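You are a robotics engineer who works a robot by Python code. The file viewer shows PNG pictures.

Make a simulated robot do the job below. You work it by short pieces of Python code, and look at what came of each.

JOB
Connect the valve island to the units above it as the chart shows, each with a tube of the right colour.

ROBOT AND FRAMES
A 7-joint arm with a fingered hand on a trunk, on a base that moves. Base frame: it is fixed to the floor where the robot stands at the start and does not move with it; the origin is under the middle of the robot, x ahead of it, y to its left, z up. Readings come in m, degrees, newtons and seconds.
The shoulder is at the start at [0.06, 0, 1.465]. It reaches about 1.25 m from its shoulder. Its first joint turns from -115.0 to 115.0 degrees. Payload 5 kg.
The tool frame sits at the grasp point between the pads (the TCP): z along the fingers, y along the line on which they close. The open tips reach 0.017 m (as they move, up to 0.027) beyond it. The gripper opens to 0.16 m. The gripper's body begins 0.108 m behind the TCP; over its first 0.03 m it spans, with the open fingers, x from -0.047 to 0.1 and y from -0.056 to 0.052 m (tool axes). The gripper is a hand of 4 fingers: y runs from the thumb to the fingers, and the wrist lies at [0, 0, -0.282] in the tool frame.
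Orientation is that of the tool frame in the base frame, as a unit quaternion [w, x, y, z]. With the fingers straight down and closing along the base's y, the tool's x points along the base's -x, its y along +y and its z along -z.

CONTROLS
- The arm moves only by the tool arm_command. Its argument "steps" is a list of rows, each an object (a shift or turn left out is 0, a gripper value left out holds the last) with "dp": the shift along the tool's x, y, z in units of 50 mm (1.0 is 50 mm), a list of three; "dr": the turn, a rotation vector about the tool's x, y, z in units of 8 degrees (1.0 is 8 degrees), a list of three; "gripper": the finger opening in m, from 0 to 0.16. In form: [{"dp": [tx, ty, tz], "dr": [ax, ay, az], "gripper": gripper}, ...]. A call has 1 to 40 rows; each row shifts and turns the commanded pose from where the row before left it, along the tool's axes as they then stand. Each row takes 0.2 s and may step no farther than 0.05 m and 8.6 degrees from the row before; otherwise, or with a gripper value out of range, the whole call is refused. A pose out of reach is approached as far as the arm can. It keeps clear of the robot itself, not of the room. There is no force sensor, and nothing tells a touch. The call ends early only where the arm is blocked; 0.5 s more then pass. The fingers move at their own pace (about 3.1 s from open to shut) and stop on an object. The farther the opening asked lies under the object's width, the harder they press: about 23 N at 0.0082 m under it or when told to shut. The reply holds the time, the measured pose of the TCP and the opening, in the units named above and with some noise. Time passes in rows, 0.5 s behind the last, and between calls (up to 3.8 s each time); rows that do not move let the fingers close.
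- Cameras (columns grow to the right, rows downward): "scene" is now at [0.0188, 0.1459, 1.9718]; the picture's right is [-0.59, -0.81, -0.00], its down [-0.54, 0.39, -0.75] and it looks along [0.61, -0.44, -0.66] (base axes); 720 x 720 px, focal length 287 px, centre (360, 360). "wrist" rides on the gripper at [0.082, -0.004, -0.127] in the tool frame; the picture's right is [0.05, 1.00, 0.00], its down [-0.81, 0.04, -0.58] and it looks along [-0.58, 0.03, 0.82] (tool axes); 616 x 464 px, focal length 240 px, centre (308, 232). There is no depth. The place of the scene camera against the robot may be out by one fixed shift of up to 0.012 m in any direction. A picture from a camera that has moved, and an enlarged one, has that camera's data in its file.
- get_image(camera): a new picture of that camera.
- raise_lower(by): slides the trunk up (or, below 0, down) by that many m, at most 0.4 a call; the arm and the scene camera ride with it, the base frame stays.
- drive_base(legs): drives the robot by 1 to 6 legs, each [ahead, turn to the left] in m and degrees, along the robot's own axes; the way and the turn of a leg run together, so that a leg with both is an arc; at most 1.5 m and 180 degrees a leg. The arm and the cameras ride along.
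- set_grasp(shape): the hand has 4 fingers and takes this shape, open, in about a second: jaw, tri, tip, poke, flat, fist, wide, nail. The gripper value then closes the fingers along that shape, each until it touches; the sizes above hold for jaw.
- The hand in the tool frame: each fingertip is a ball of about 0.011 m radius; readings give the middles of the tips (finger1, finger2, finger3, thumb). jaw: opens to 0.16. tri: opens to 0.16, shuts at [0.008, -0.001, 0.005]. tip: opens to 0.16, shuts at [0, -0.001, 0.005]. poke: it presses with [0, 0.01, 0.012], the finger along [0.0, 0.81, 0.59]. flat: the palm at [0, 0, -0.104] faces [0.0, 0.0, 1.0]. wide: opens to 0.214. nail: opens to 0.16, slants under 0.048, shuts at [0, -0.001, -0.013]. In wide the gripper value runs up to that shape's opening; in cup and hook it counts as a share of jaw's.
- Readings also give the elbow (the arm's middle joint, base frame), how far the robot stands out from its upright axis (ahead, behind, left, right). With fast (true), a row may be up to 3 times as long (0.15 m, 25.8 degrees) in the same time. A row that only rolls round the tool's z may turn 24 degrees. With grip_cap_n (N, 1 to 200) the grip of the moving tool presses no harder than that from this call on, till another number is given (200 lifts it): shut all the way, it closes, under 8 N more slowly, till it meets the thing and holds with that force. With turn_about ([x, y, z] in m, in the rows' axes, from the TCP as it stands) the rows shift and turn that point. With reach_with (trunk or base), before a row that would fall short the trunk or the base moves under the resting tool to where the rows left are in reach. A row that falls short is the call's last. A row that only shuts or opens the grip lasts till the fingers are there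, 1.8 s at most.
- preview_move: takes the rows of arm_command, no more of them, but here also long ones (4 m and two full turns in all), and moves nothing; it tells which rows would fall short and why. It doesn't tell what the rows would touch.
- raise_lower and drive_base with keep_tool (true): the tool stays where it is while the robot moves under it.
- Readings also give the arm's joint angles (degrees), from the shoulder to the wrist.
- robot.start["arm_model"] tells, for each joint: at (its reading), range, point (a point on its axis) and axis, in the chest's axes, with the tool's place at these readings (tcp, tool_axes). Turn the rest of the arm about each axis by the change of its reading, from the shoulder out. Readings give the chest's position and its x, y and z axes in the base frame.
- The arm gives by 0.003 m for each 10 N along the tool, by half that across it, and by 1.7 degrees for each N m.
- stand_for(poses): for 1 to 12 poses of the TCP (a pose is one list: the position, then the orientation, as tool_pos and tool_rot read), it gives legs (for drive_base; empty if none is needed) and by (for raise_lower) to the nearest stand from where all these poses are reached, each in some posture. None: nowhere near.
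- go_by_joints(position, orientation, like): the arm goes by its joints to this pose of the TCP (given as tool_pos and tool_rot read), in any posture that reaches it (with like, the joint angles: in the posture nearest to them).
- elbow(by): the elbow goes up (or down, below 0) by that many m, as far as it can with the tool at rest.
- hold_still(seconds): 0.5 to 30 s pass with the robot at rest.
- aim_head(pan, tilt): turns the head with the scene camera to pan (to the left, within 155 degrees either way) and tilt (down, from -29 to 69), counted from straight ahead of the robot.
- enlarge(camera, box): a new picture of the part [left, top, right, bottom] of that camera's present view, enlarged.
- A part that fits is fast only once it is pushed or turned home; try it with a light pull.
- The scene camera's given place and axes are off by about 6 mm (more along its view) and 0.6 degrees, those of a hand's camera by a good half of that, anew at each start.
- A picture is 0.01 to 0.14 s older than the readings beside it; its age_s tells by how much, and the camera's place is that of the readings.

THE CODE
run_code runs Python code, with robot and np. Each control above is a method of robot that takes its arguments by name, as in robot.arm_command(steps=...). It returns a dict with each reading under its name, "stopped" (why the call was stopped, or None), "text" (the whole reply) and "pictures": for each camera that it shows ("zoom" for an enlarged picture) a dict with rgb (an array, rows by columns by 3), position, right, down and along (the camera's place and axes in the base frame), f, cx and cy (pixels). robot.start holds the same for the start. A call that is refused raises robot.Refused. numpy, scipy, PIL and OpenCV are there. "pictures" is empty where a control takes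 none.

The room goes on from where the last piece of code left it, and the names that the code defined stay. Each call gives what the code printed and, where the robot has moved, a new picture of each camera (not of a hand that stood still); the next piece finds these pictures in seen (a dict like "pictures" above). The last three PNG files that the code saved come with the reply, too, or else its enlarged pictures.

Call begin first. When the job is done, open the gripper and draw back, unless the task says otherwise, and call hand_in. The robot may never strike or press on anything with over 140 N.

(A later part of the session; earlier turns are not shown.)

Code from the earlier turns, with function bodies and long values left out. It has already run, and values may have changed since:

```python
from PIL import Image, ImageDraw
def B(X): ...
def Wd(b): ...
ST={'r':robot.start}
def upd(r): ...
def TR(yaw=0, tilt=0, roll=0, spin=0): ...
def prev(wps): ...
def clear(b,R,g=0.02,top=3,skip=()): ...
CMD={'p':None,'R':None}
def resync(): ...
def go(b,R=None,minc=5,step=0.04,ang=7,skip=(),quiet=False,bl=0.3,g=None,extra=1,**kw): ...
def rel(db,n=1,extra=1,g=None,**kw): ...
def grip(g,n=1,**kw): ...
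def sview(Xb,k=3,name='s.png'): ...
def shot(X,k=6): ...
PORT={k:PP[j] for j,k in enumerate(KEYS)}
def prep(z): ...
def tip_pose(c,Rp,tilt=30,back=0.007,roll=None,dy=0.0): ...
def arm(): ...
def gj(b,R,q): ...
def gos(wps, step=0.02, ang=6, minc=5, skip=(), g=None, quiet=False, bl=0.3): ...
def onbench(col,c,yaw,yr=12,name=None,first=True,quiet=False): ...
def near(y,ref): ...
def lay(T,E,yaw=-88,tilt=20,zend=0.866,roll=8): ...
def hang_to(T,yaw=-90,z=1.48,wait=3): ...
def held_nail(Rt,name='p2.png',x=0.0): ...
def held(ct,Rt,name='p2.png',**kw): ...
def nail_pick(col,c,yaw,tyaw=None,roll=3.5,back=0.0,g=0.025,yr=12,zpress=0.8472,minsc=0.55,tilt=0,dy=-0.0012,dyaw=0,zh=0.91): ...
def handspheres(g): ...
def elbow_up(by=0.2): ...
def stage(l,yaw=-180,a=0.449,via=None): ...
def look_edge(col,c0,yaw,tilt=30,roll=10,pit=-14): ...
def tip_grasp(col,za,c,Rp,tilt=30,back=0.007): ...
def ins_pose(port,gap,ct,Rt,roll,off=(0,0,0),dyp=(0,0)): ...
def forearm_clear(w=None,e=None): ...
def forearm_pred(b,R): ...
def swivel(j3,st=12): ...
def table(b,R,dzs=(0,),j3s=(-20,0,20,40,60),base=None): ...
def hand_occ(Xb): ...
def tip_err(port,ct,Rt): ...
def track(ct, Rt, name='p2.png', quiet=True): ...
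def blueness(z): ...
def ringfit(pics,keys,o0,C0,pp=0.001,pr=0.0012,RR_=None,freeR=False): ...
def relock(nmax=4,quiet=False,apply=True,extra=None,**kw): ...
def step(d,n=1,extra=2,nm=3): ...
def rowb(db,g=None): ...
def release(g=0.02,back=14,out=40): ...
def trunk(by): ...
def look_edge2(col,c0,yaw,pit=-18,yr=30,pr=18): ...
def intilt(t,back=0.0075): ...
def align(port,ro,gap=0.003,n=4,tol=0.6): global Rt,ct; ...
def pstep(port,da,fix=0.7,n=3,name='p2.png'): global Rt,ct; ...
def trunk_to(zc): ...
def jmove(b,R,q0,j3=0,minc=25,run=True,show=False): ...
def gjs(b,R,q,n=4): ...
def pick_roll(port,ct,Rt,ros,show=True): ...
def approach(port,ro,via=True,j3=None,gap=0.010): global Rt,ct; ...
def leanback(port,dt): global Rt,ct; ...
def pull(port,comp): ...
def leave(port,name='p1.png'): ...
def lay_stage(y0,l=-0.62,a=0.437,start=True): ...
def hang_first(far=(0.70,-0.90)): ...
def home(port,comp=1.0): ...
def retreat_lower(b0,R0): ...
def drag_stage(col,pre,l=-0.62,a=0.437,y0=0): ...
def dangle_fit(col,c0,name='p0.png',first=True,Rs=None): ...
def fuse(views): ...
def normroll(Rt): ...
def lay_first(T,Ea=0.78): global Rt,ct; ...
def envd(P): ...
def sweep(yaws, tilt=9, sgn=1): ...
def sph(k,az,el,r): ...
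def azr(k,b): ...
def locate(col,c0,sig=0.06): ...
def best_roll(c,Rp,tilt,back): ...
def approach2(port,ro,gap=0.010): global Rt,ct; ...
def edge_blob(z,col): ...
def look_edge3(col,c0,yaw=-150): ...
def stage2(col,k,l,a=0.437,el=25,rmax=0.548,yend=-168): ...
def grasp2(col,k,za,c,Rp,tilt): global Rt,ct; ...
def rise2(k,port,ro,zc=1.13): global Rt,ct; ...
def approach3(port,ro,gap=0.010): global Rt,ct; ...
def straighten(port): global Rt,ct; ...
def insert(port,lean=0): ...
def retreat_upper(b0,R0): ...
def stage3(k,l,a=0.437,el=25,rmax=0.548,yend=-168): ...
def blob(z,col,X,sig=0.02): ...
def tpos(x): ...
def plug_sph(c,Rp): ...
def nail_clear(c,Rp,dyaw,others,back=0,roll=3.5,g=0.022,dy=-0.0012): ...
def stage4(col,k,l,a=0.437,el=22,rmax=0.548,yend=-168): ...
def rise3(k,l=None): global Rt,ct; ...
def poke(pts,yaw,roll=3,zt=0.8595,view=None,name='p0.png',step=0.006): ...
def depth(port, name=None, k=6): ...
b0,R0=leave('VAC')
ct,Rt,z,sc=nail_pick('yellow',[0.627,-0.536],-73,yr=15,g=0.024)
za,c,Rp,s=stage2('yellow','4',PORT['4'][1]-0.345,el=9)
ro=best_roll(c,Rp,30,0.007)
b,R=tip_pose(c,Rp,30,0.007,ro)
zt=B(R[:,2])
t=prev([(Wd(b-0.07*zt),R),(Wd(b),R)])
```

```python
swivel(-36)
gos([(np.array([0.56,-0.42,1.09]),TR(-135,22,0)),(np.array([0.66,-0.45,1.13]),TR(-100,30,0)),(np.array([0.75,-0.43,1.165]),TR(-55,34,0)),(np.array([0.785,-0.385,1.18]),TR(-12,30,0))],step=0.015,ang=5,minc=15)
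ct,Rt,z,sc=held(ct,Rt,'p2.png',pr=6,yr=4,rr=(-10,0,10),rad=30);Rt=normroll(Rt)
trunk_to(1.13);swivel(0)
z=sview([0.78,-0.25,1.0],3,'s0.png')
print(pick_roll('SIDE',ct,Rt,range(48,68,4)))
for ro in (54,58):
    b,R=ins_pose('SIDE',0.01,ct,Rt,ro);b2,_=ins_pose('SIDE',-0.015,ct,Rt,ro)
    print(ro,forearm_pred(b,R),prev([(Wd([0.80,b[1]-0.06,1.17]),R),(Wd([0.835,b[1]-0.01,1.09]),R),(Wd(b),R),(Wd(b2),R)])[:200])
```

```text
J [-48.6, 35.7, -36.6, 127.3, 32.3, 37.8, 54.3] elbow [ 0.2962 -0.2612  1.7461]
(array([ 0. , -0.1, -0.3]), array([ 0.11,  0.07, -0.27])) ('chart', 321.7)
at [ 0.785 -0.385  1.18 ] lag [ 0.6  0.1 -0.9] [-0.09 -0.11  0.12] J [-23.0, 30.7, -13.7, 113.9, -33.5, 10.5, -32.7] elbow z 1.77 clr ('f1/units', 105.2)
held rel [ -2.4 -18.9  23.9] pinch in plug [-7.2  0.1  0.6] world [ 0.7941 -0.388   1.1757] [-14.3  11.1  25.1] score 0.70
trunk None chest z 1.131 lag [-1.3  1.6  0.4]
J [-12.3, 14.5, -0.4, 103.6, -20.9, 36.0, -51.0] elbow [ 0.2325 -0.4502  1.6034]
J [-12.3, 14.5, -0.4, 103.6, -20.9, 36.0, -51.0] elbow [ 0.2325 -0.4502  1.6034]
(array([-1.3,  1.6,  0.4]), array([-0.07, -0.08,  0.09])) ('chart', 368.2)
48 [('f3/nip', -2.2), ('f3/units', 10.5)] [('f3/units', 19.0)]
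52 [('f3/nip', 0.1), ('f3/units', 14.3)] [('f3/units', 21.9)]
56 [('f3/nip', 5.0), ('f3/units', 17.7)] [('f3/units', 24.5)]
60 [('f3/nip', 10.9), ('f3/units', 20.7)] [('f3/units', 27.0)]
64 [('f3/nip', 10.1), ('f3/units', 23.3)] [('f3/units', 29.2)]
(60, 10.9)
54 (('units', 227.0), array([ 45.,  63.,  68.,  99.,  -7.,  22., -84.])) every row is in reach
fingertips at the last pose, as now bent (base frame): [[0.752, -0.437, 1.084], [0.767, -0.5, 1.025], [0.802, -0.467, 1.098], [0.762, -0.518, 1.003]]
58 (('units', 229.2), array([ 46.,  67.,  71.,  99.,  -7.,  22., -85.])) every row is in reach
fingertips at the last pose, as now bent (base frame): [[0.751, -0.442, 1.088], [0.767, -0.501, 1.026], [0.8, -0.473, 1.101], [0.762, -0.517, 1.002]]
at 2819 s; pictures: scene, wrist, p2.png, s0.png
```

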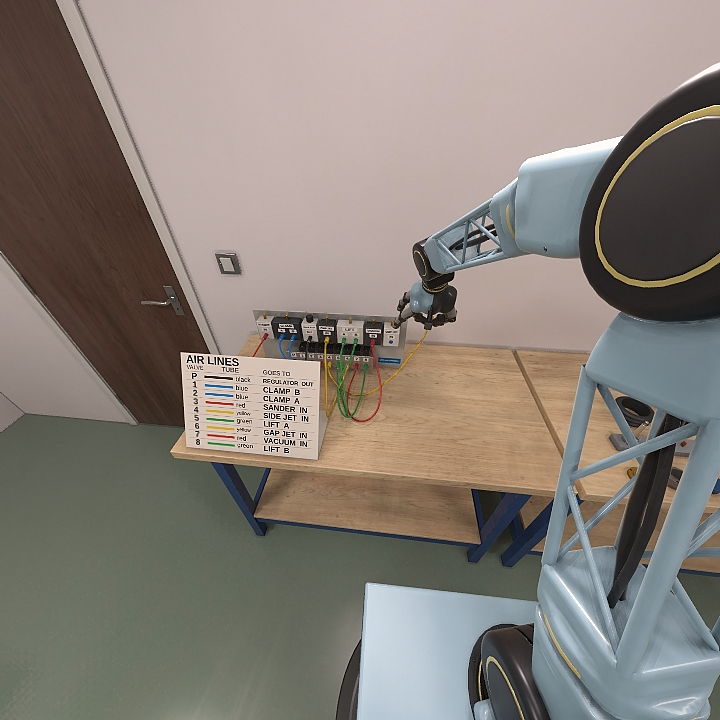

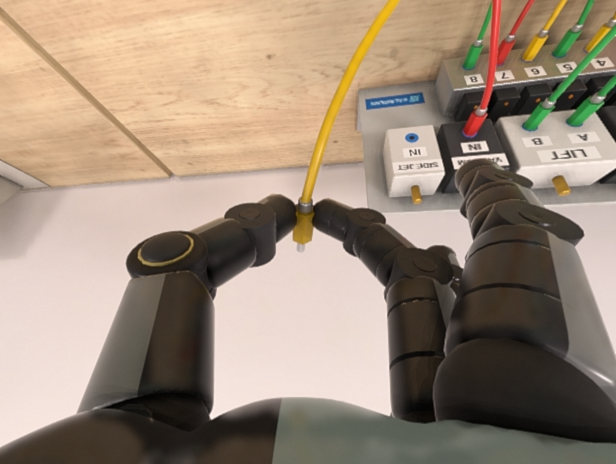

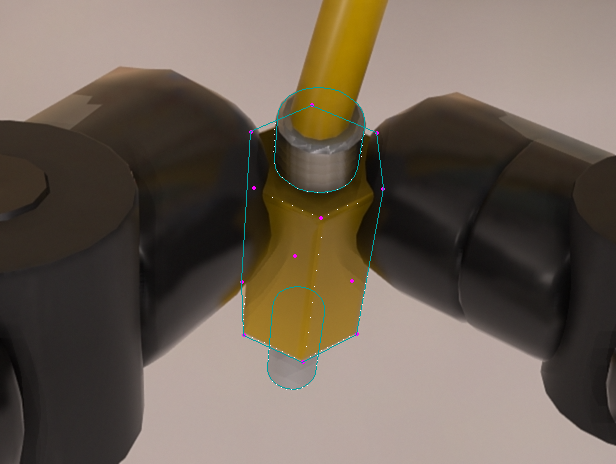

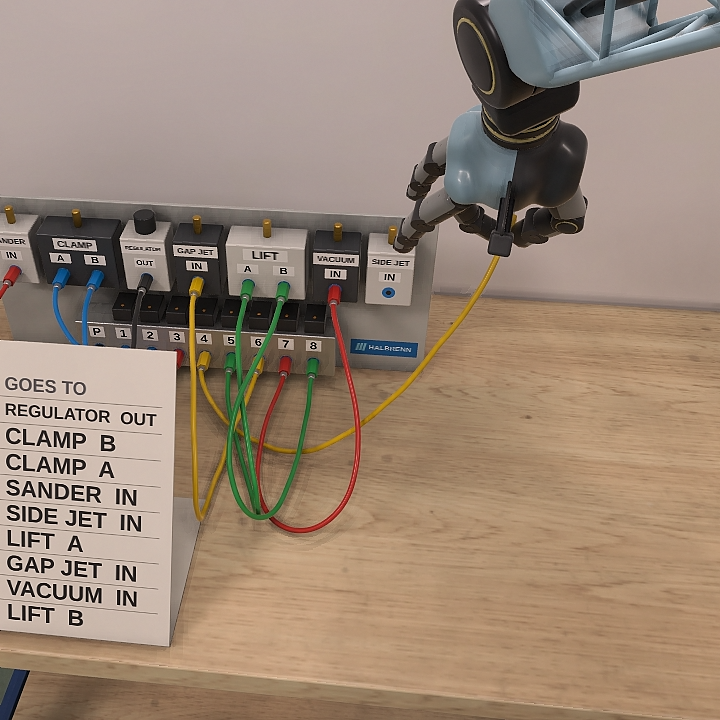

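```python
RO=60;port='SIDE'
b,R=ins_pose(port,-0.015,ct,Rt,RO);print(clear(b,R,0.012,7))
b,R=ins_pose(port,0.01,ct,Rt,RO)
gos([(np.array([0.79,-0.35,1.16]),TR(0,22,22)),(np.array([0.80,b[1]-0.04,1.14]),R)],step=0.012,ang=4,minc=15);print(forearm_clear(),forearm_pred(b,R))
approach3(port,RO);ok=align(port,RO,n=5,tol=0.8);print(ok,ST['r']['joint angles'])
z=sview([0.82,-0.25,1.0],4,'s0.png')
```

```text
[('th/units', 5.9), ('f2/units', 7.7), ('f3/nip', 10.5), ('f3/units', 20.7), ('f3/panel', 27.8), ('f2/nip', 30.6), ('f1/units', 43.2)]
at [ 0.8    -0.3209  1.14  ] lag [ 0.4  0.5 -1.1] [0.21 0.15 0.02] J [36.4, 33.7, 39.6, 104.2, 60.4, 44.0, -130.0] elbow z 1.53 clr ('th/units', 94.7)
('panel', 332.5) (('units', 226.6), array([  30.,   48.,   39.,   99.,   61.,   36., -138.]))
(('panel', 263.3), array([  30.,   41.,   37.,   98.,   57.,   43., -127.]))
at [ 0.835  -0.2898  1.09  ] lag [-0.4 -0.3  0.4] [-0.1   0.   -0.28] J [30.6, 41.0, 37.5, 98.2, 56.8, 42.5, -126.8] elbow z 1.48 clr ('th/units', 44.5)
rings {'VAC': 11, 'LB': 25, 'LA': 29, 'GAP': 1, 'REG': 20, '8': 28, '7': 24, '6': 5, '2': 15, '1': 14, 'P': 8} hand off by [-0.1 -0.9 -0.3] [-0.17 -0.1  -0.18] dR 0.01
held rel [-0.7 -9.4 25.2] pinch in plug [-7.   0.1  0.8] world [ 0.8429 -0.2868  1.0866] [-6.1  3.6 85.1] score 0.76
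('panel', 264.6) (('panel', 206.6), array([  26.,   50.,   34.,   91.,   50.,   48., -125.]))
at [ 0.8489 -0.2812  1.0175] lag [-0.1  0.7  0.4] [0.01 0.01 0.29] J [25.6, 49.6, 33.2, 90.6, 50.6, 48.2, -125.1] clr ('f3/units', 21.7)
align SIDE dev [-0.5  0.1 -0. ] tip [-10.52   0.57  -0.21] [ 0.5 -0.1] rel [-0.6 -9.6 24.1] sc 0.72 ('panel', 206.0)
align SIDE dev [-1.1  0.9 -0.9] tip [-3.89  1.   -0.99] [ 0.5 -0.1] rel [-0.6 -9.6 24.6] sc 0.74 ('panel', 201.8)
align SIDE dev [0.4 0.  0.7] tip [-2.43  0.08  0.63] [ 0.4 -0. ] rel [-0.6 -9.5 24.6] sc 0.79 ('panel', 202.4)
True [25.1, 50.1, 32.8, 89.1, 50.0, 48.8, -124.3]
at 2830 s; pictures: scene, wrist, p2.png, s0.png
```

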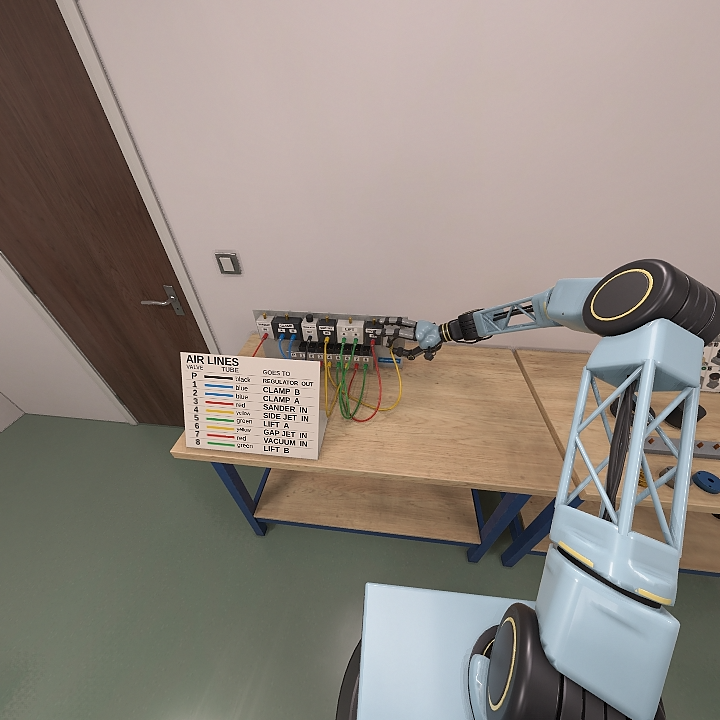

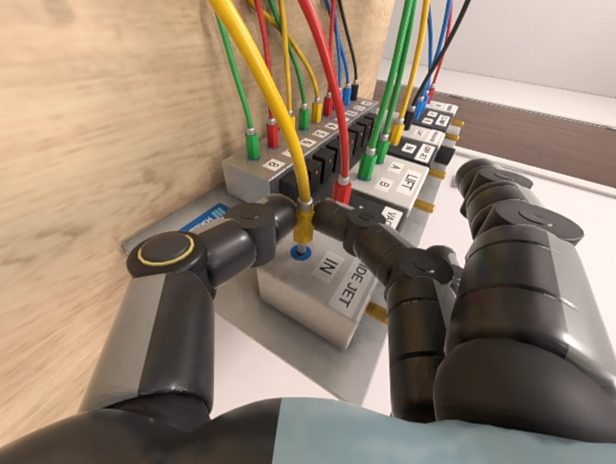

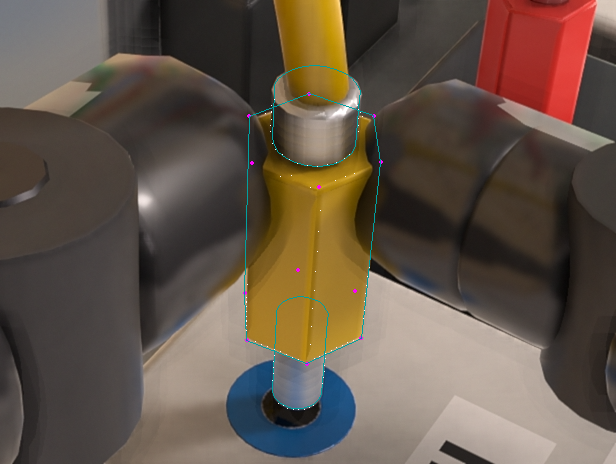

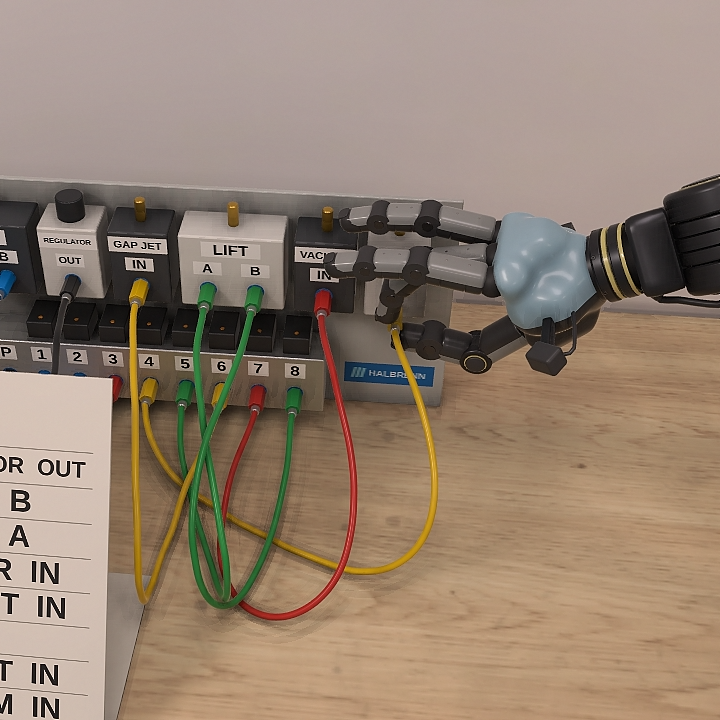

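```python
b,R=ins_pose(port,-0.015,ct,Rt,RO);cl=clear(b,R,0.012,7);print(cl)
assert cl[0][1]>2
insert('SIDE');print(ST['r']['joint angles'])
```

```text
[('f3/nip', 4.5), ('th/units', 6.4), ('f2/units', 7.4), ('f3/units', 18.4), ('f3/panel', 23.5), ('f2/nip', 25.6), ('f1/units', 43.6)]
push 6.6 dev [-0.4  0.2 -0. ] tip [ 3.98  0.2  -0.05] [ 0.1 -0.1] rel [-0.8 -9.2 24.9] pinch [-7.6  0.5  1.4] sc 0.74 op 0.0112
push 5.5 dev [-0.7  0.1 -0. ] tip [ 8.72  0.44 -0.05] [ 0.3 -0.1] rel [-0.7 -9.3 27.5] pinch [-7.6  0.6  1.4] sc 0.69 op 0.0112
push 3.0 dev [-1.6 -0.2  0.1] tip [ 9.87  0.41 -0.02] [ 0.6 -0.1] rel [-0.6 -9.5 27.6] pinch [-7.3  0.7  1.5] sc 0.68 op 0.0112
push 3.0 dev [ 0.1  0.2 -0.3] tip [12.93  0.12 -0.26] [-0.  -0.1] rel [-0.9 -8.9 24.3] pinch [-7.3  0.5  1.5] sc 0.67 op 0.0112
push 2.0 dev [-0.1  0.3 -0.2] tip [14.7   0.42 -0.44] [-0.1 -0.1] rel [-1.  -8.9 24.4] pinch [-7.1  0.5  1.6] sc 0.65 op 0.0112
push 2.0 dev [-1.7  0.3  0.2] tip [14.88  0.43 -0.45] [-0.7 -0.2] rel [-1.3 -8.3 24.4] pinch [-7.   0.7  1.6] sc 0.65 op 0.0112
home True click True compression 4.2 [-0.0294, 0.0947, 0.0045] [('f3/nip', 4.1), ('th/units', 6.0)]
push -4.2 dev [ 3.5 -0.3  0.1] tip [14.33  0.07 -0.15] [-0.5 -0.2] rel [-1.1 -8.7 24.7] pinch [-7.2  0.6  1.4] sc 0.65 op 0.0112
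push -3.0 dev [ 2.6 -0.3 -0.2] tip [14.06 -0.   -0.1 ] [ 0.3 -0.1] rel [-0.7 -9.5 24.4] pinch [-7.2  0.3  1.2] sc 0.64 op 0.0112
pull: hand moved 1.1 of 7.2
LATCHED SIDE
[24.1, 51.5, 32.3, 86.0, 48.9, 49.7, -122.7]
at 2839 s; pictures: scene, wrist, p1.png, p2.png
```

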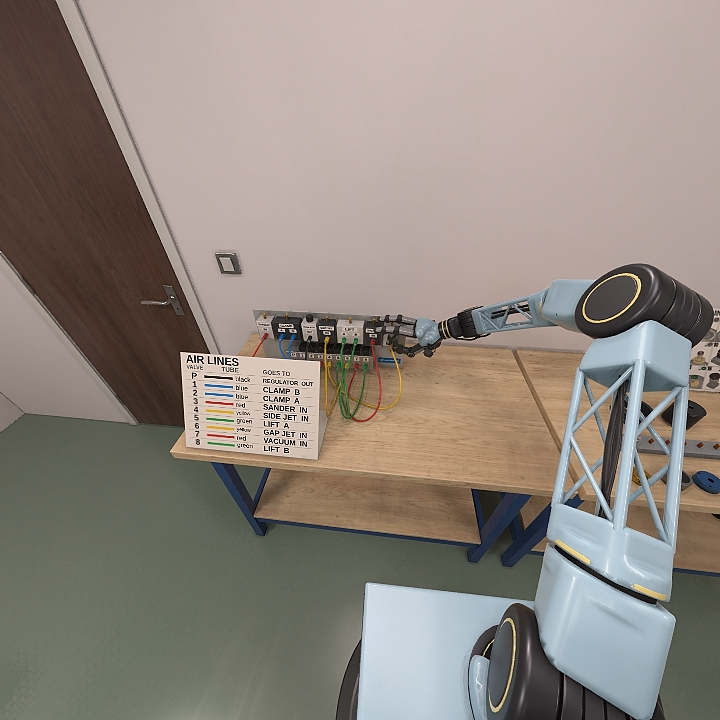

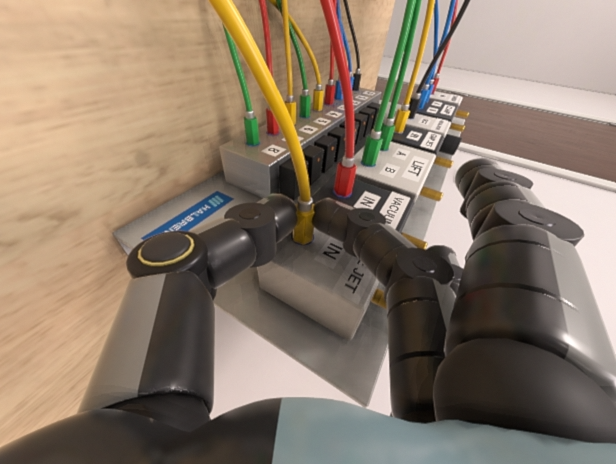

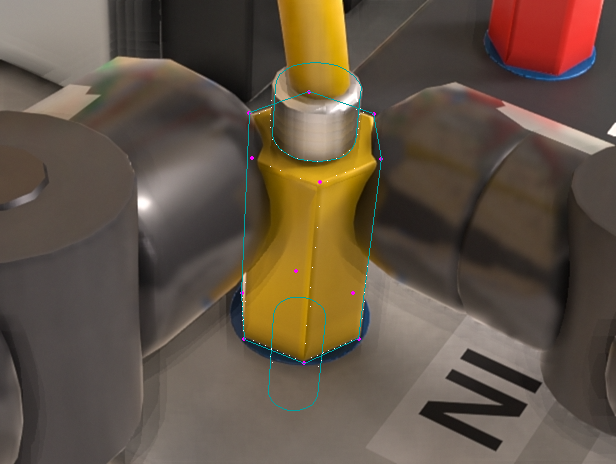

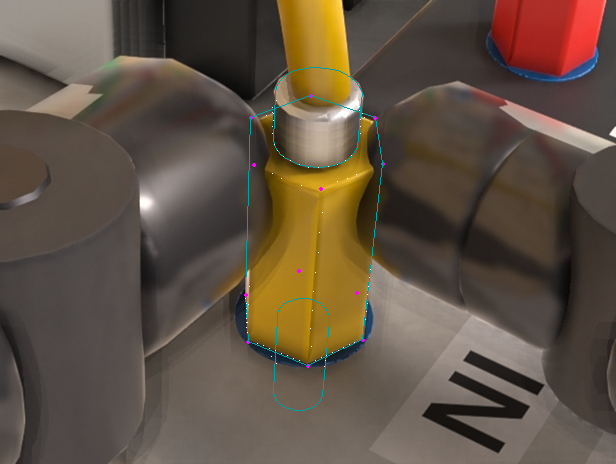

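```python
print(clear(B(CMD['p']),CMD['R'],0.02,4))
b0,R0=leave('SIDE')
for p in ('SIDE','VAC'): print(p,depth(p,'p2.png' if p=='SIDE' else None))
```

```text
[('f3/nip', 5.0), ('th/units', 7.1), ('f2/units', 8.3), ('f3/units', 18.3)]
[[0.031, 0.1252, -0.0148], [0.0, 0.0198, 0.006], [-0.0296, 0.1248, -0.0153], [-0.0001, -0.0216, 0.0042]] (array([-0.7,  0.1,  0.3]), array([ 0.08, -0.01,  0.11]))
rings {'SIDE': 28, 'VAC': 4, 'LB': 27, 'LA': 20, 'GAP': 0, '5': 29, 'REG': 19, '8': 36, '7': 4, '2': 7, '1': 10, 'P': 26} hand off by [-1.5 -0.8  0.2] [-0.02  0.04  0.06] dR 0.01
SIDE (np.float32(0.72), np.float64(13.0), 0.75, array([-13. ,  -0.3,  -0. ]), array([ 0.4,  0.1, 26. ]))
VAC (np.float32(0.72), np.float64(13.0), 0.76, array([-13.1,  -0.2,  -0.2]), array([ 0. ,  0.5, 12.3]))
at 2842 s; pictures: scene, wrist, p1.png, p2.png
```

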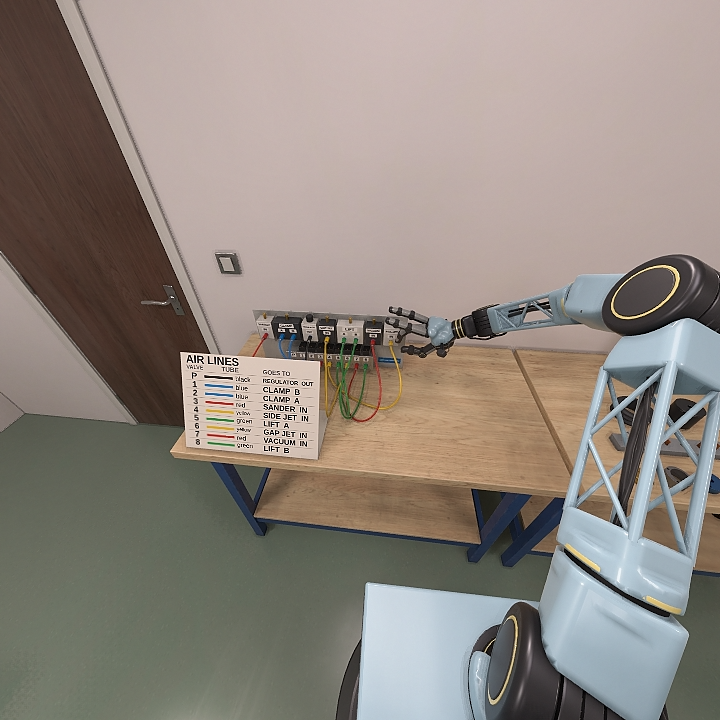

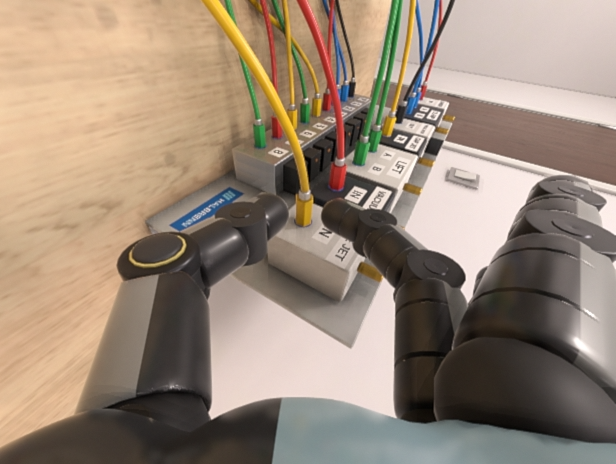

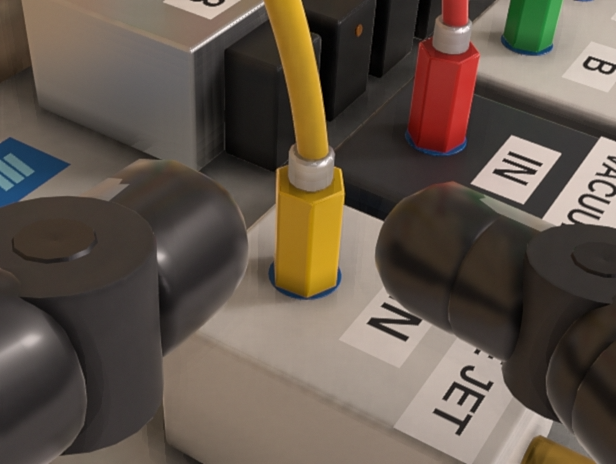

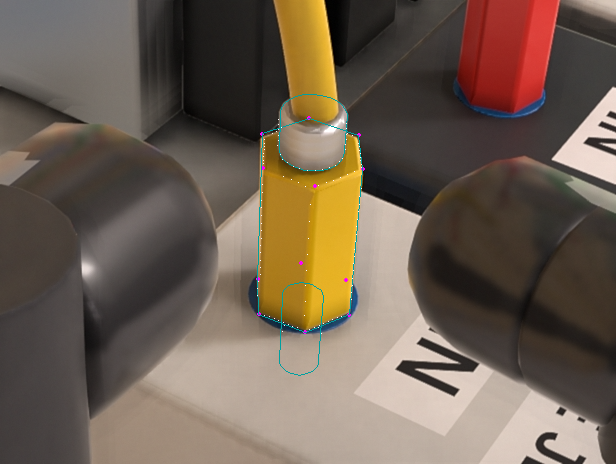

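```python
gos([(np.array([0.835,b0[1]-0.085,1.08]),R0),(np.array([0.81,b0[1]-0.12,1.20]),R0),(np.array([0.79,-0.40,1.23]),TR(0,8,20)),(np.array([0.79,-0.30,1.22]),TR(0,-10,0))],quiet=True,minc=8)
trunk_to(1.36)
grip(0.15,2,grip_cap_n=200)
go([0.80,-0.16,1.20],TR(0,-12,0),step=0.025,minc=30);upd(robot.hold_still(seconds=0.5))
r=relock()
def rot(z): return Image.fromarray(np.ascontiguousarray(np.asarray(z['rgb'])[::-1,::-1]))
rot(shot(np.array([0.79,-0.16,0.93]),1.8)).resize((924,696),Image.LANCZOS).save('p0.png')
for p in ('4','5','6','7','8','GAP','LA','LB','VAC','SIDE'): print(p,depth(p))
```

```text
trunk None chest z 1.360 lag [ 2.6  0.4 -0.7]
J [-4.0, 44.1, 14.2, 77.0, -7.2, 69.5, -70.6] elbow [ 0.4434 -0.445   1.6887]
at [ 0.8  -0.16  1.2 ] lag [ 0.7 -0.8  1. ] [-0.02 -0.41 -0.22] J [-13.9, 52.7, 15.0, 63.3, -7.1, 75.8, -62.1] clr ('f3/nip', 124.6)
rings {'LB': 33, 'VAC': 1, 'LA': 36, '8': 41, '5': 21, 'SIDE': 9, 'GAP': 0, 'REG': 15, '2': 24, '1': 9, 'CA': 8} hand off by [ 0.7 -0.8 -0.6] [-0.   -0.12 -0.22] dR -0.01
4 (np.float32(0.76), np.float64(12.0), 0.73, array([-13.2,  -0.4,  -0.5]), array([  0.5,   0.3, -41.7]))
5 (np.float32(0.6), np.float64(13.0), 0.62, array([-12.8,   0.7,  -0. ]), array([  0.1,   0.1, -12.8]))
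6 (np.float32(0.75), np.float64(12.0), 0.71, array([-13.2,  -0. ,  -0.8]), array([-0. ,  0. , 12.7]))
7 (np.float32(0.59), np.float64(13.0), 0.6, array([-13.8,  -0.5,   0. ]), array([ 0.3, -0.1, 28.5]))
8 (np.float32(0.78), np.float64(14.0), 0.78, array([-12.9,   0. ,   0.4]), array([ -0. ,   0.2, -20.3]))
GAP (np.float32(0.75), np.float64(13.0), 0.78, array([-13.2,  -0.5,   0.1]), array([ 0.1,  0.3, 24.5]))
LA (np.float32(0.69), np.float64(13.0), 0.73, array([-12.9,  -0.4,   0.1]), array([  0.4,   0.3, -33.9]))
LB (np.float32(0.8), np.float64(14.0), 0.75, array([-13.5,   0. ,   0.3]), array([0.1, 0.2, 7.8]))
VAC (np.float32(0.8), np.float64(13.0), 0.79, array([-13.2,  -0.1,   0. ]), array([ 0.3,  0.3, 16.3]))
SIDE (np.float32(0.65), np.float64(13.0), 0.73, array([-13.1,  -0.5,  -0.1]), array([ 1. , -0.4, 23.8]))
at 2856 s; pictures: scene, wrist, p0.png
```

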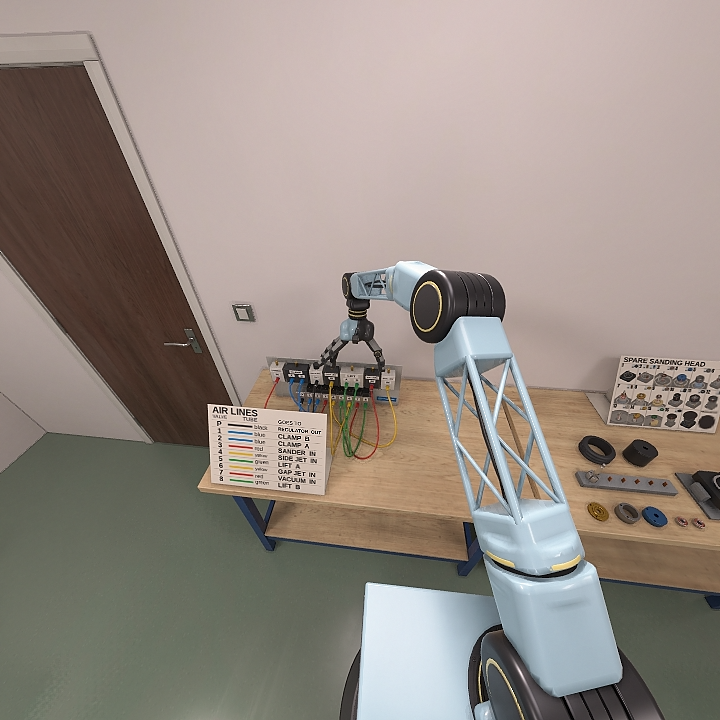

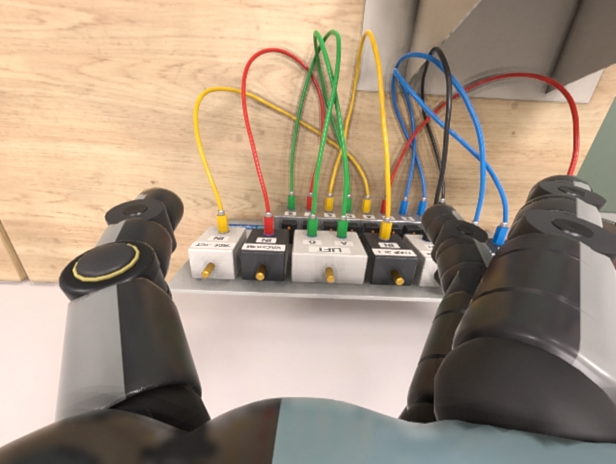

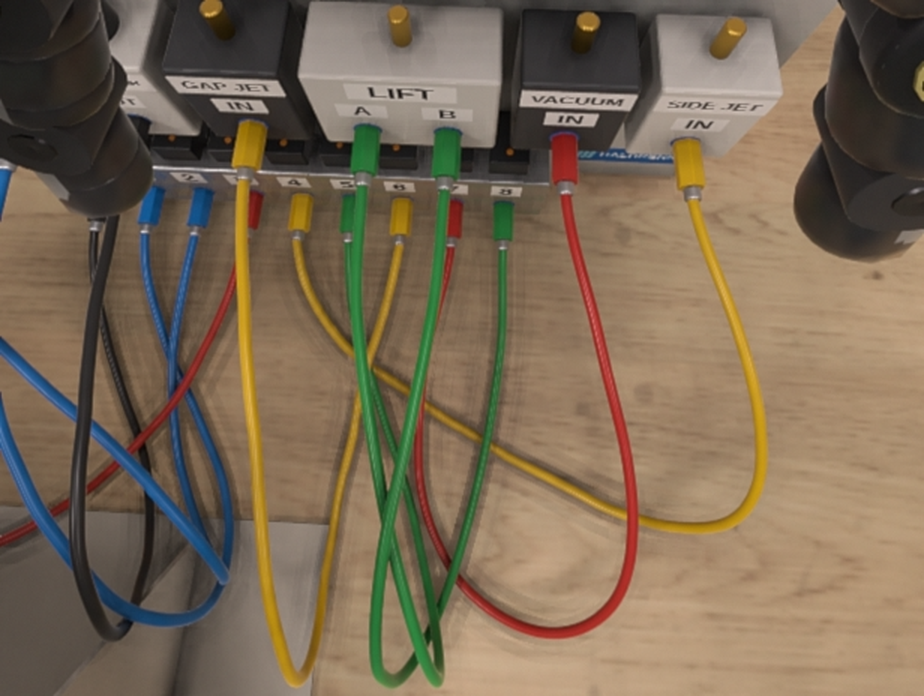

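```python
go([0.80,0.10,1.21],TR(0,-12,0),step=0.025,minc=30);upd(robot.hold_still(seconds=0.5));print(forearm_clear())
r=relock()
rot(shot(np.array([0.79,0.08,0.93]),1.8)).resize((924,696),Image.LANCZOS).save('p0.png')
rot(shot(np.array([0.72,0.02,0.92]),3.5)).resize((924,696),Image.LANCZOS).save('p1.png')
for p in ('P','1','2','3','SAN','CA','CB','REG'): print(p,depth(p))
```

```text
at [0.8  0.1  1.21] lag [ -0.6 -50.1  -2.1] [-0.18  0.03  0.02] J [-31.4, 75.7, 15.0, 15.0, -7.5, 99.5, -53.1] clr ('f3/nip', 121.4)
('wall', 223.4)
no ring fit
P (np.float32(0.61), np.float64(10.0), 0.76, array([-10.2,  -2.1,  -0.7]), array([ 0.2,  0.3, -1. ]))
1 (np.float32(0.63), np.float64(11.0), 0.77, array([-10.5,  -1.9,   0. ]), array([ 0. ,  0.3, -4.5]))
2 (np.float32(0.57), np.float64(11.0), 0.72, array([-11.4,  -1.9,  -0. ]), array([  0.1,   0.1, -27.8]))
3 (np.float32(0.48), np.float64(10.0), 0.73, array([-11.1,  -2.7,  -0.9]), array([ 0.3, -0.1, 16.6]))
SAN (np.float32(0.14), np.float64(14.0), 0.18, array([-16.6,  -1.7,  -0.7]), array([ -0.2,  -0.1, -34.8]))
CA (np.float32(0.42), np.float64(10.0), 0.41, array([-10.5,   0.3,   0. ]), array([ 0. , -0.1, -3.2]))
CB (np.float32(0.21), np.float64(12.0), 0.33, array([-12.3,   3.2,   0. ]), array([-0.5,  0.1, -3.4]))
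REG (np.float32(0.36), np.float64(12.0), 0.4, array([-12.4,   0.7,   0. ]), array([  0. ,   0.1, -18.8]))
at 2860 s; pictures: scene, wrist, p0.png, p1.png
```

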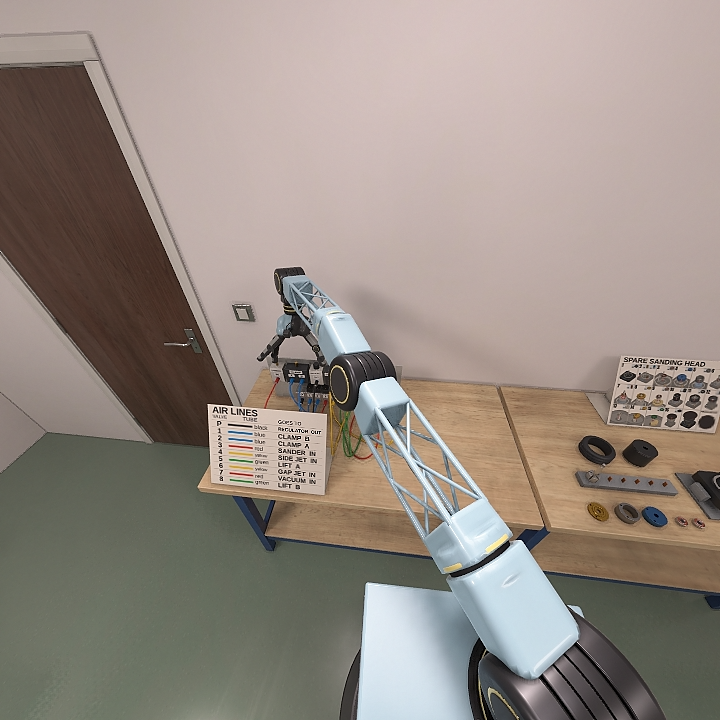

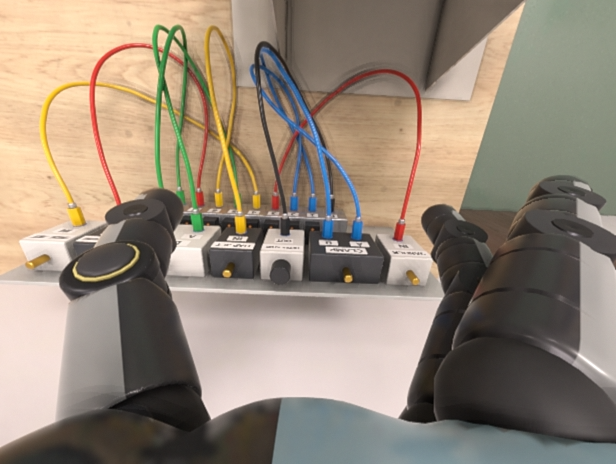

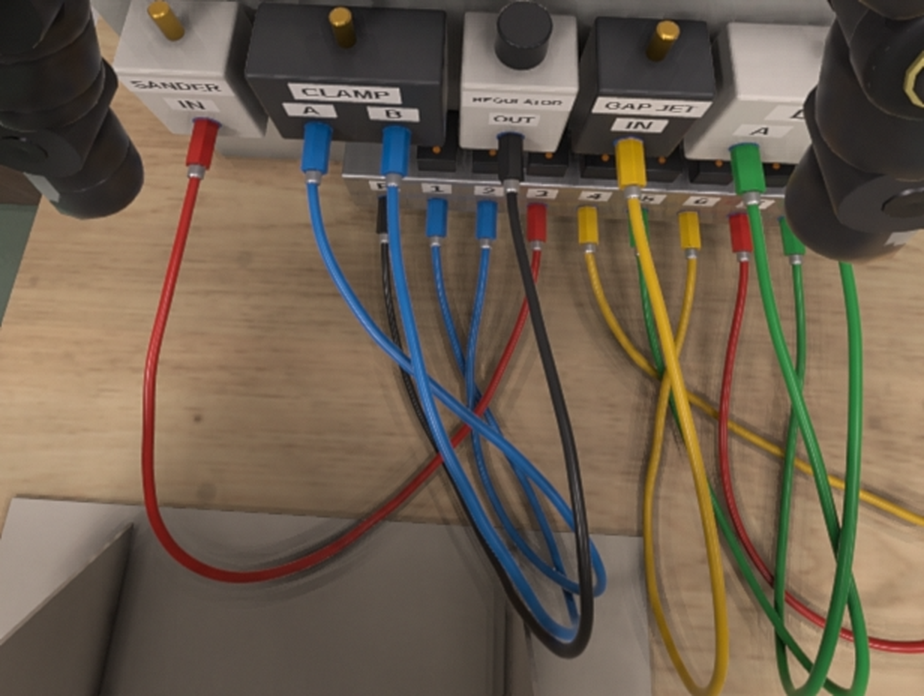

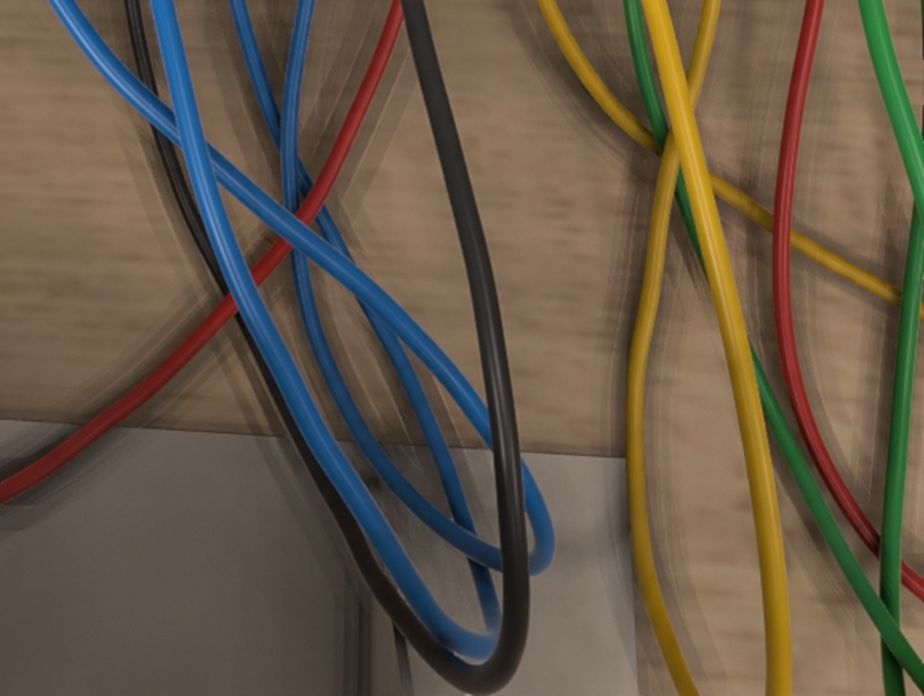

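```python
resync()
go([0.79,0.02,1.18],TR(0,-5,0),step=0.02,minc=30);upd(robot.hold_still(seconds=0.5));print(forearm_clear())
r=relock()
for p in ('P','1','2','3','SAN','CA','CB','REG'): print(p,depth(p))
ims=[np.asarray(rot(shot(PORT[p]-[0.012,-0.018,0],6))) for p in ('1','3')]+[np.asarray(rot(shot(PORT[p]-[0.012,dl,0],5))) for p,dl in (('SAN',0.03),('CB',0.03))]
Image.fromarray(np.vstack([np.hstack(ims[2:]),np.hstack(ims[:2])])).save('p0.png')
```

```text
at [0.79 0.02 1.18] lag [-0.9 -0.5  1.9] [ 0.21  0.12 -0.06] J [-27.6, 60.4, 13.8, 49.4, -9.2, 75.2, -51.3] clr ('f3/nip', 121.6)
('wall', 265.7)
rings {'REG': 22, 'GAP': 11, 'CB': 21, '2': 6, '1': 21, 'P': 22, '5': 24, 'CA': 20, 'SAN': 19, 'LA': 14, 'LB': 16, '8': 39, 'SIDE': 13} hand off by [-0.6  0.6  0.3] [0.12 0.08 0.04] dR 0.02
P (np.float32(0.51), np.float64(14.0), 0.63, array([-11.8,   3.7,   1.4]), array([-0.4,  0.1, 35.1]))
1 (np.float32(0.68), np.float64(13.0), 0.72, array([-13.2,  -0.6,   0.5]), array([ 0.1,  0.1, 17.5]))
2 (np.float32(0.79), np.float64(13.0), 0.76, array([-13.1,  -0. ,   0. ]), array([ 0. ,  0.2, -5.8]))
3 (np.float32(0.77), np.float64(13.0), 0.77, array([-13.3,   0. ,  -0. ]), array([-0.1,  0.2, 14.4]))
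SAN (np.float32(0.51), np.float64(14.0), 0.5, array([-13.7,  -0.1,   0.6]), array([-0.1, -0.1, -3.7]))
CA (np.float32(0.63), np.float64(13.0), 0.7, array([-13. ,  -0.8,   0. ]), array([ 0.7,  0.5, 11.5]))
CB (np.float32(0.69), np.float64(13.0), 0.69, array([-13.1,  -0.5,   0.4]), array([0.3, 0.5, 8.5]))
REG (np.float32(0.51), np.float64(12.0), 0.67, array([-12.7,  -0.6,  -0.7]), array([ 0.5,  0.2, 13.3]))
at 2861 s; pictures: scene, wrist, p0.png
```

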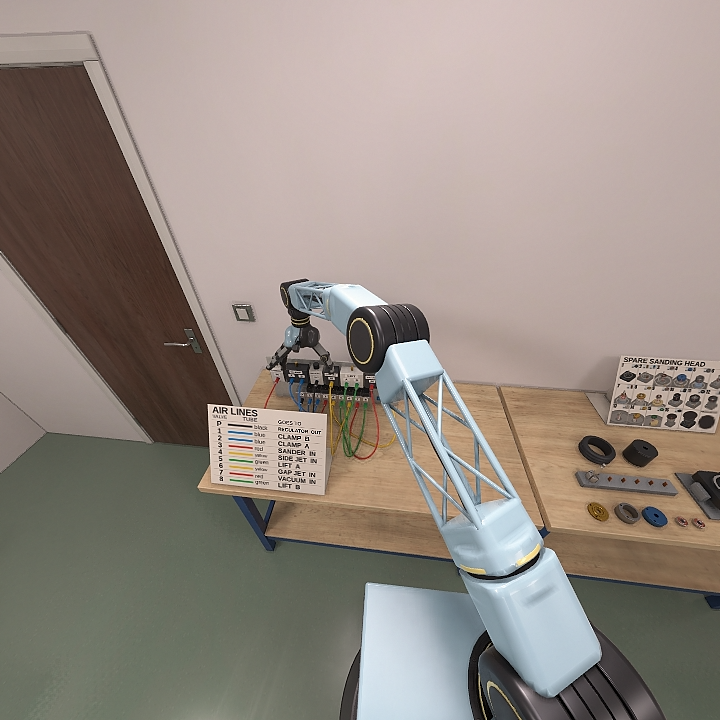

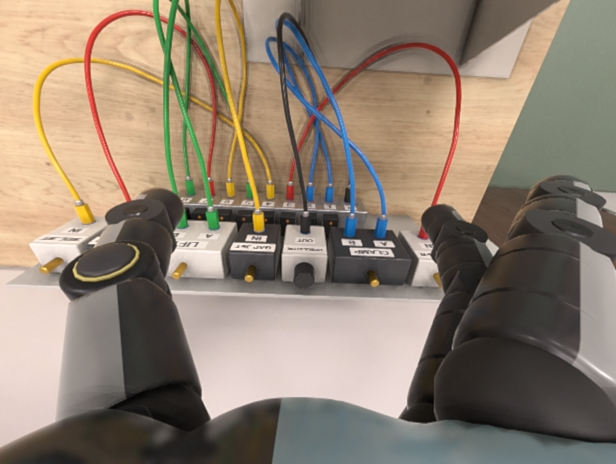

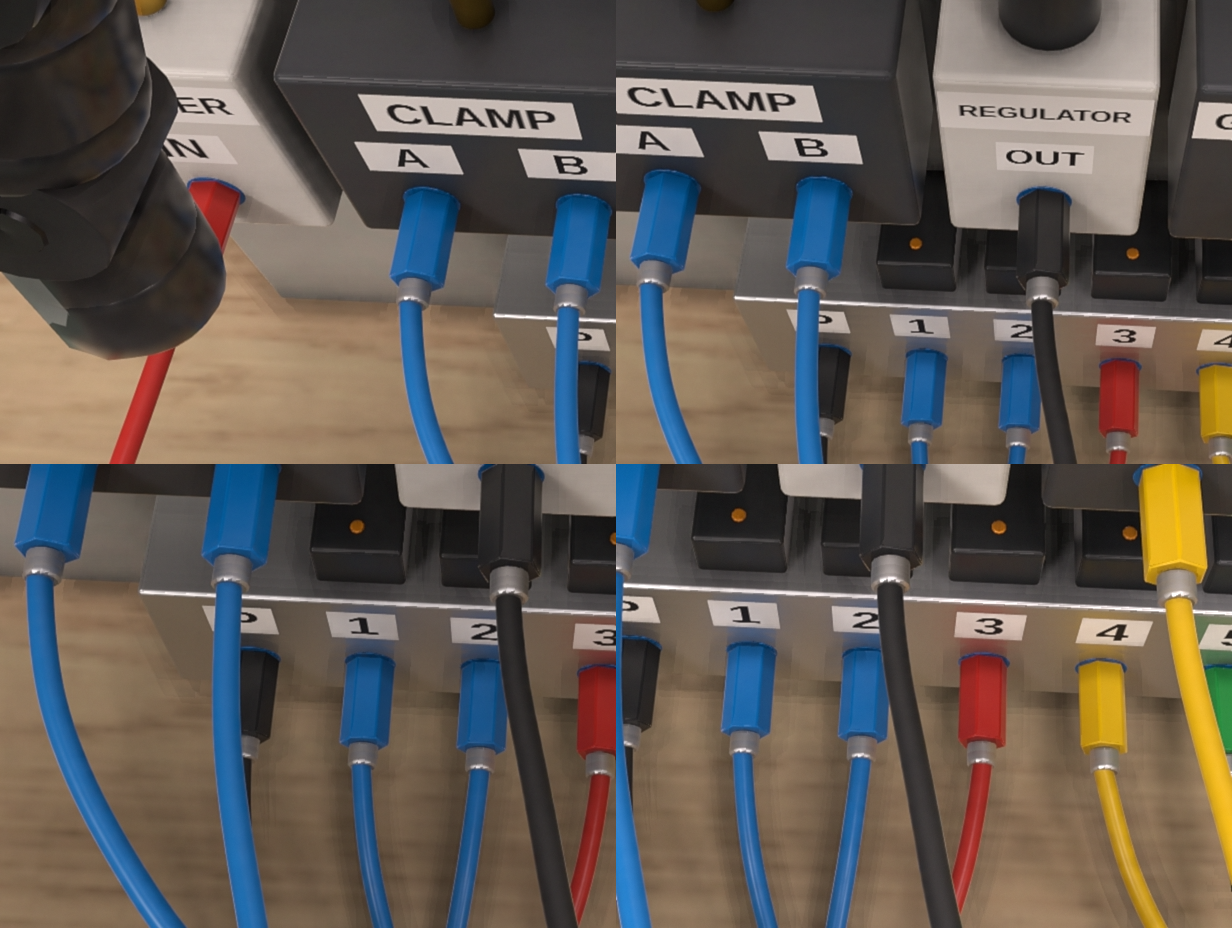

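```python
gos([(np.array([0.78,-0.10,1.25]),TR(0,0,0)),(np.array([0.72,-0.42,1.27]),TR(0,0,0)),(np.array([0.62,-0.62,1.25]),TR(-20,0,0))],step=0.025,minc=30)
upd(robot.hold_still(seconds=3));print(ST['r']['opening'],forearm_clear())
z=sview([0.72,-0.03,0.95],3,'s0.png')
z=sview([0.85,-0.06,0.95],5,'s1.png')
```

```text
at [ 0.62 -0.62  1.25] lag [ 1.2 -1.6 -0.6] [ 0.11 -0.12 -0.15] J [20.0, 19.3, 6.3, 114.2, -2.7, 46.5, -81.0] elbow z 1.82 clr ('f3/nip', 126.6)
0.1515 ('wall', 460.1)
at 2871 s; pictures: scene, wrist, s0.png, s1.png
```

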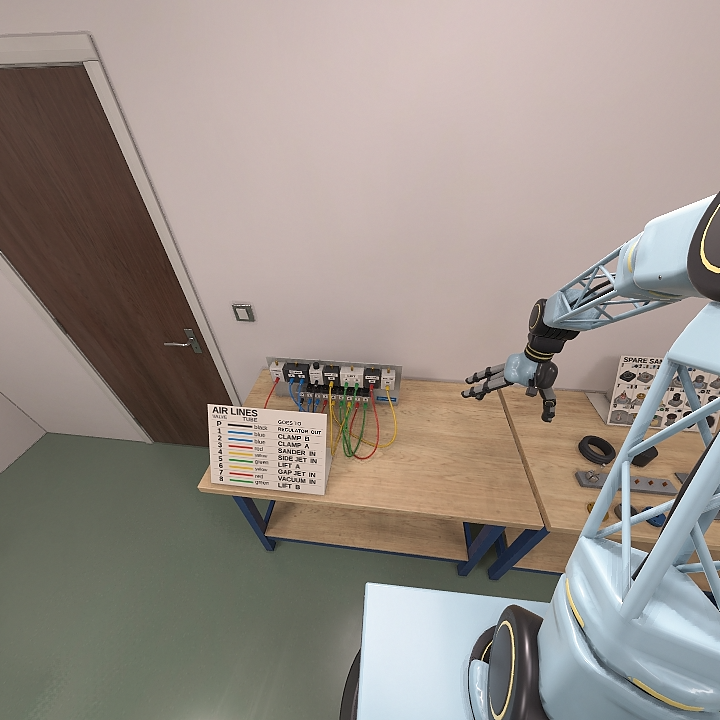

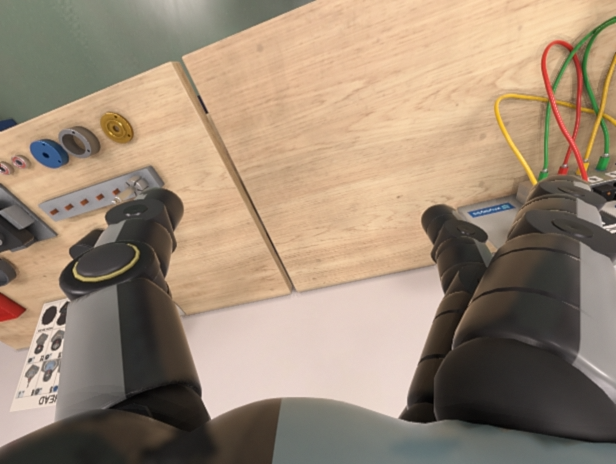

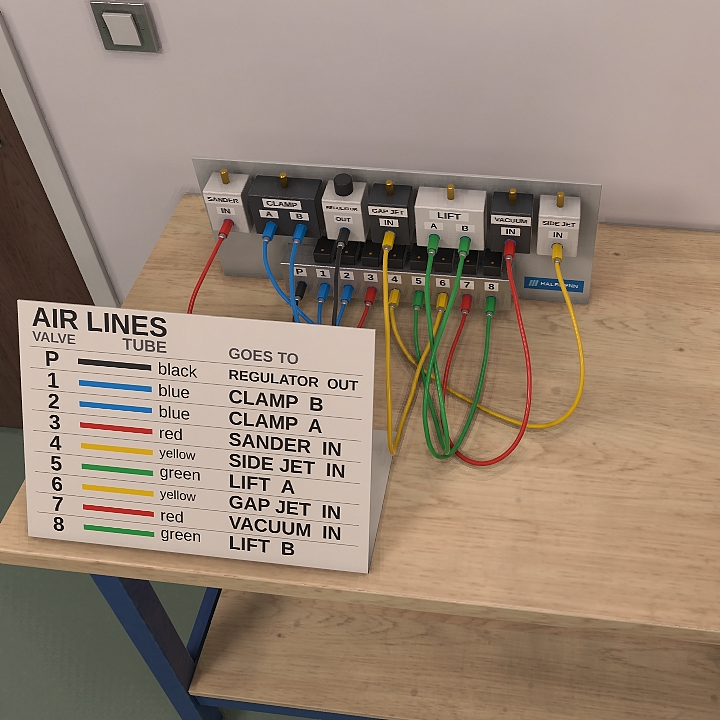

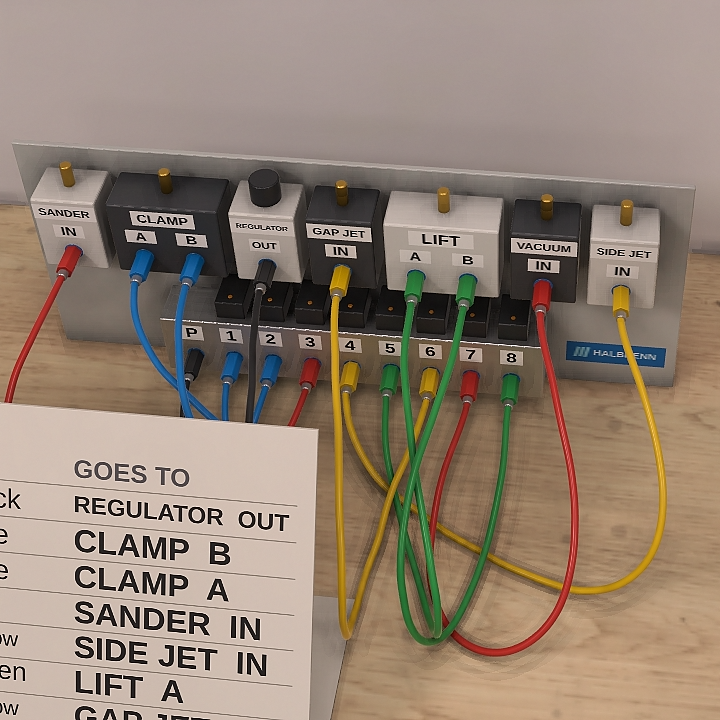

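Request:
hand_in()

```text
Handed in.
```

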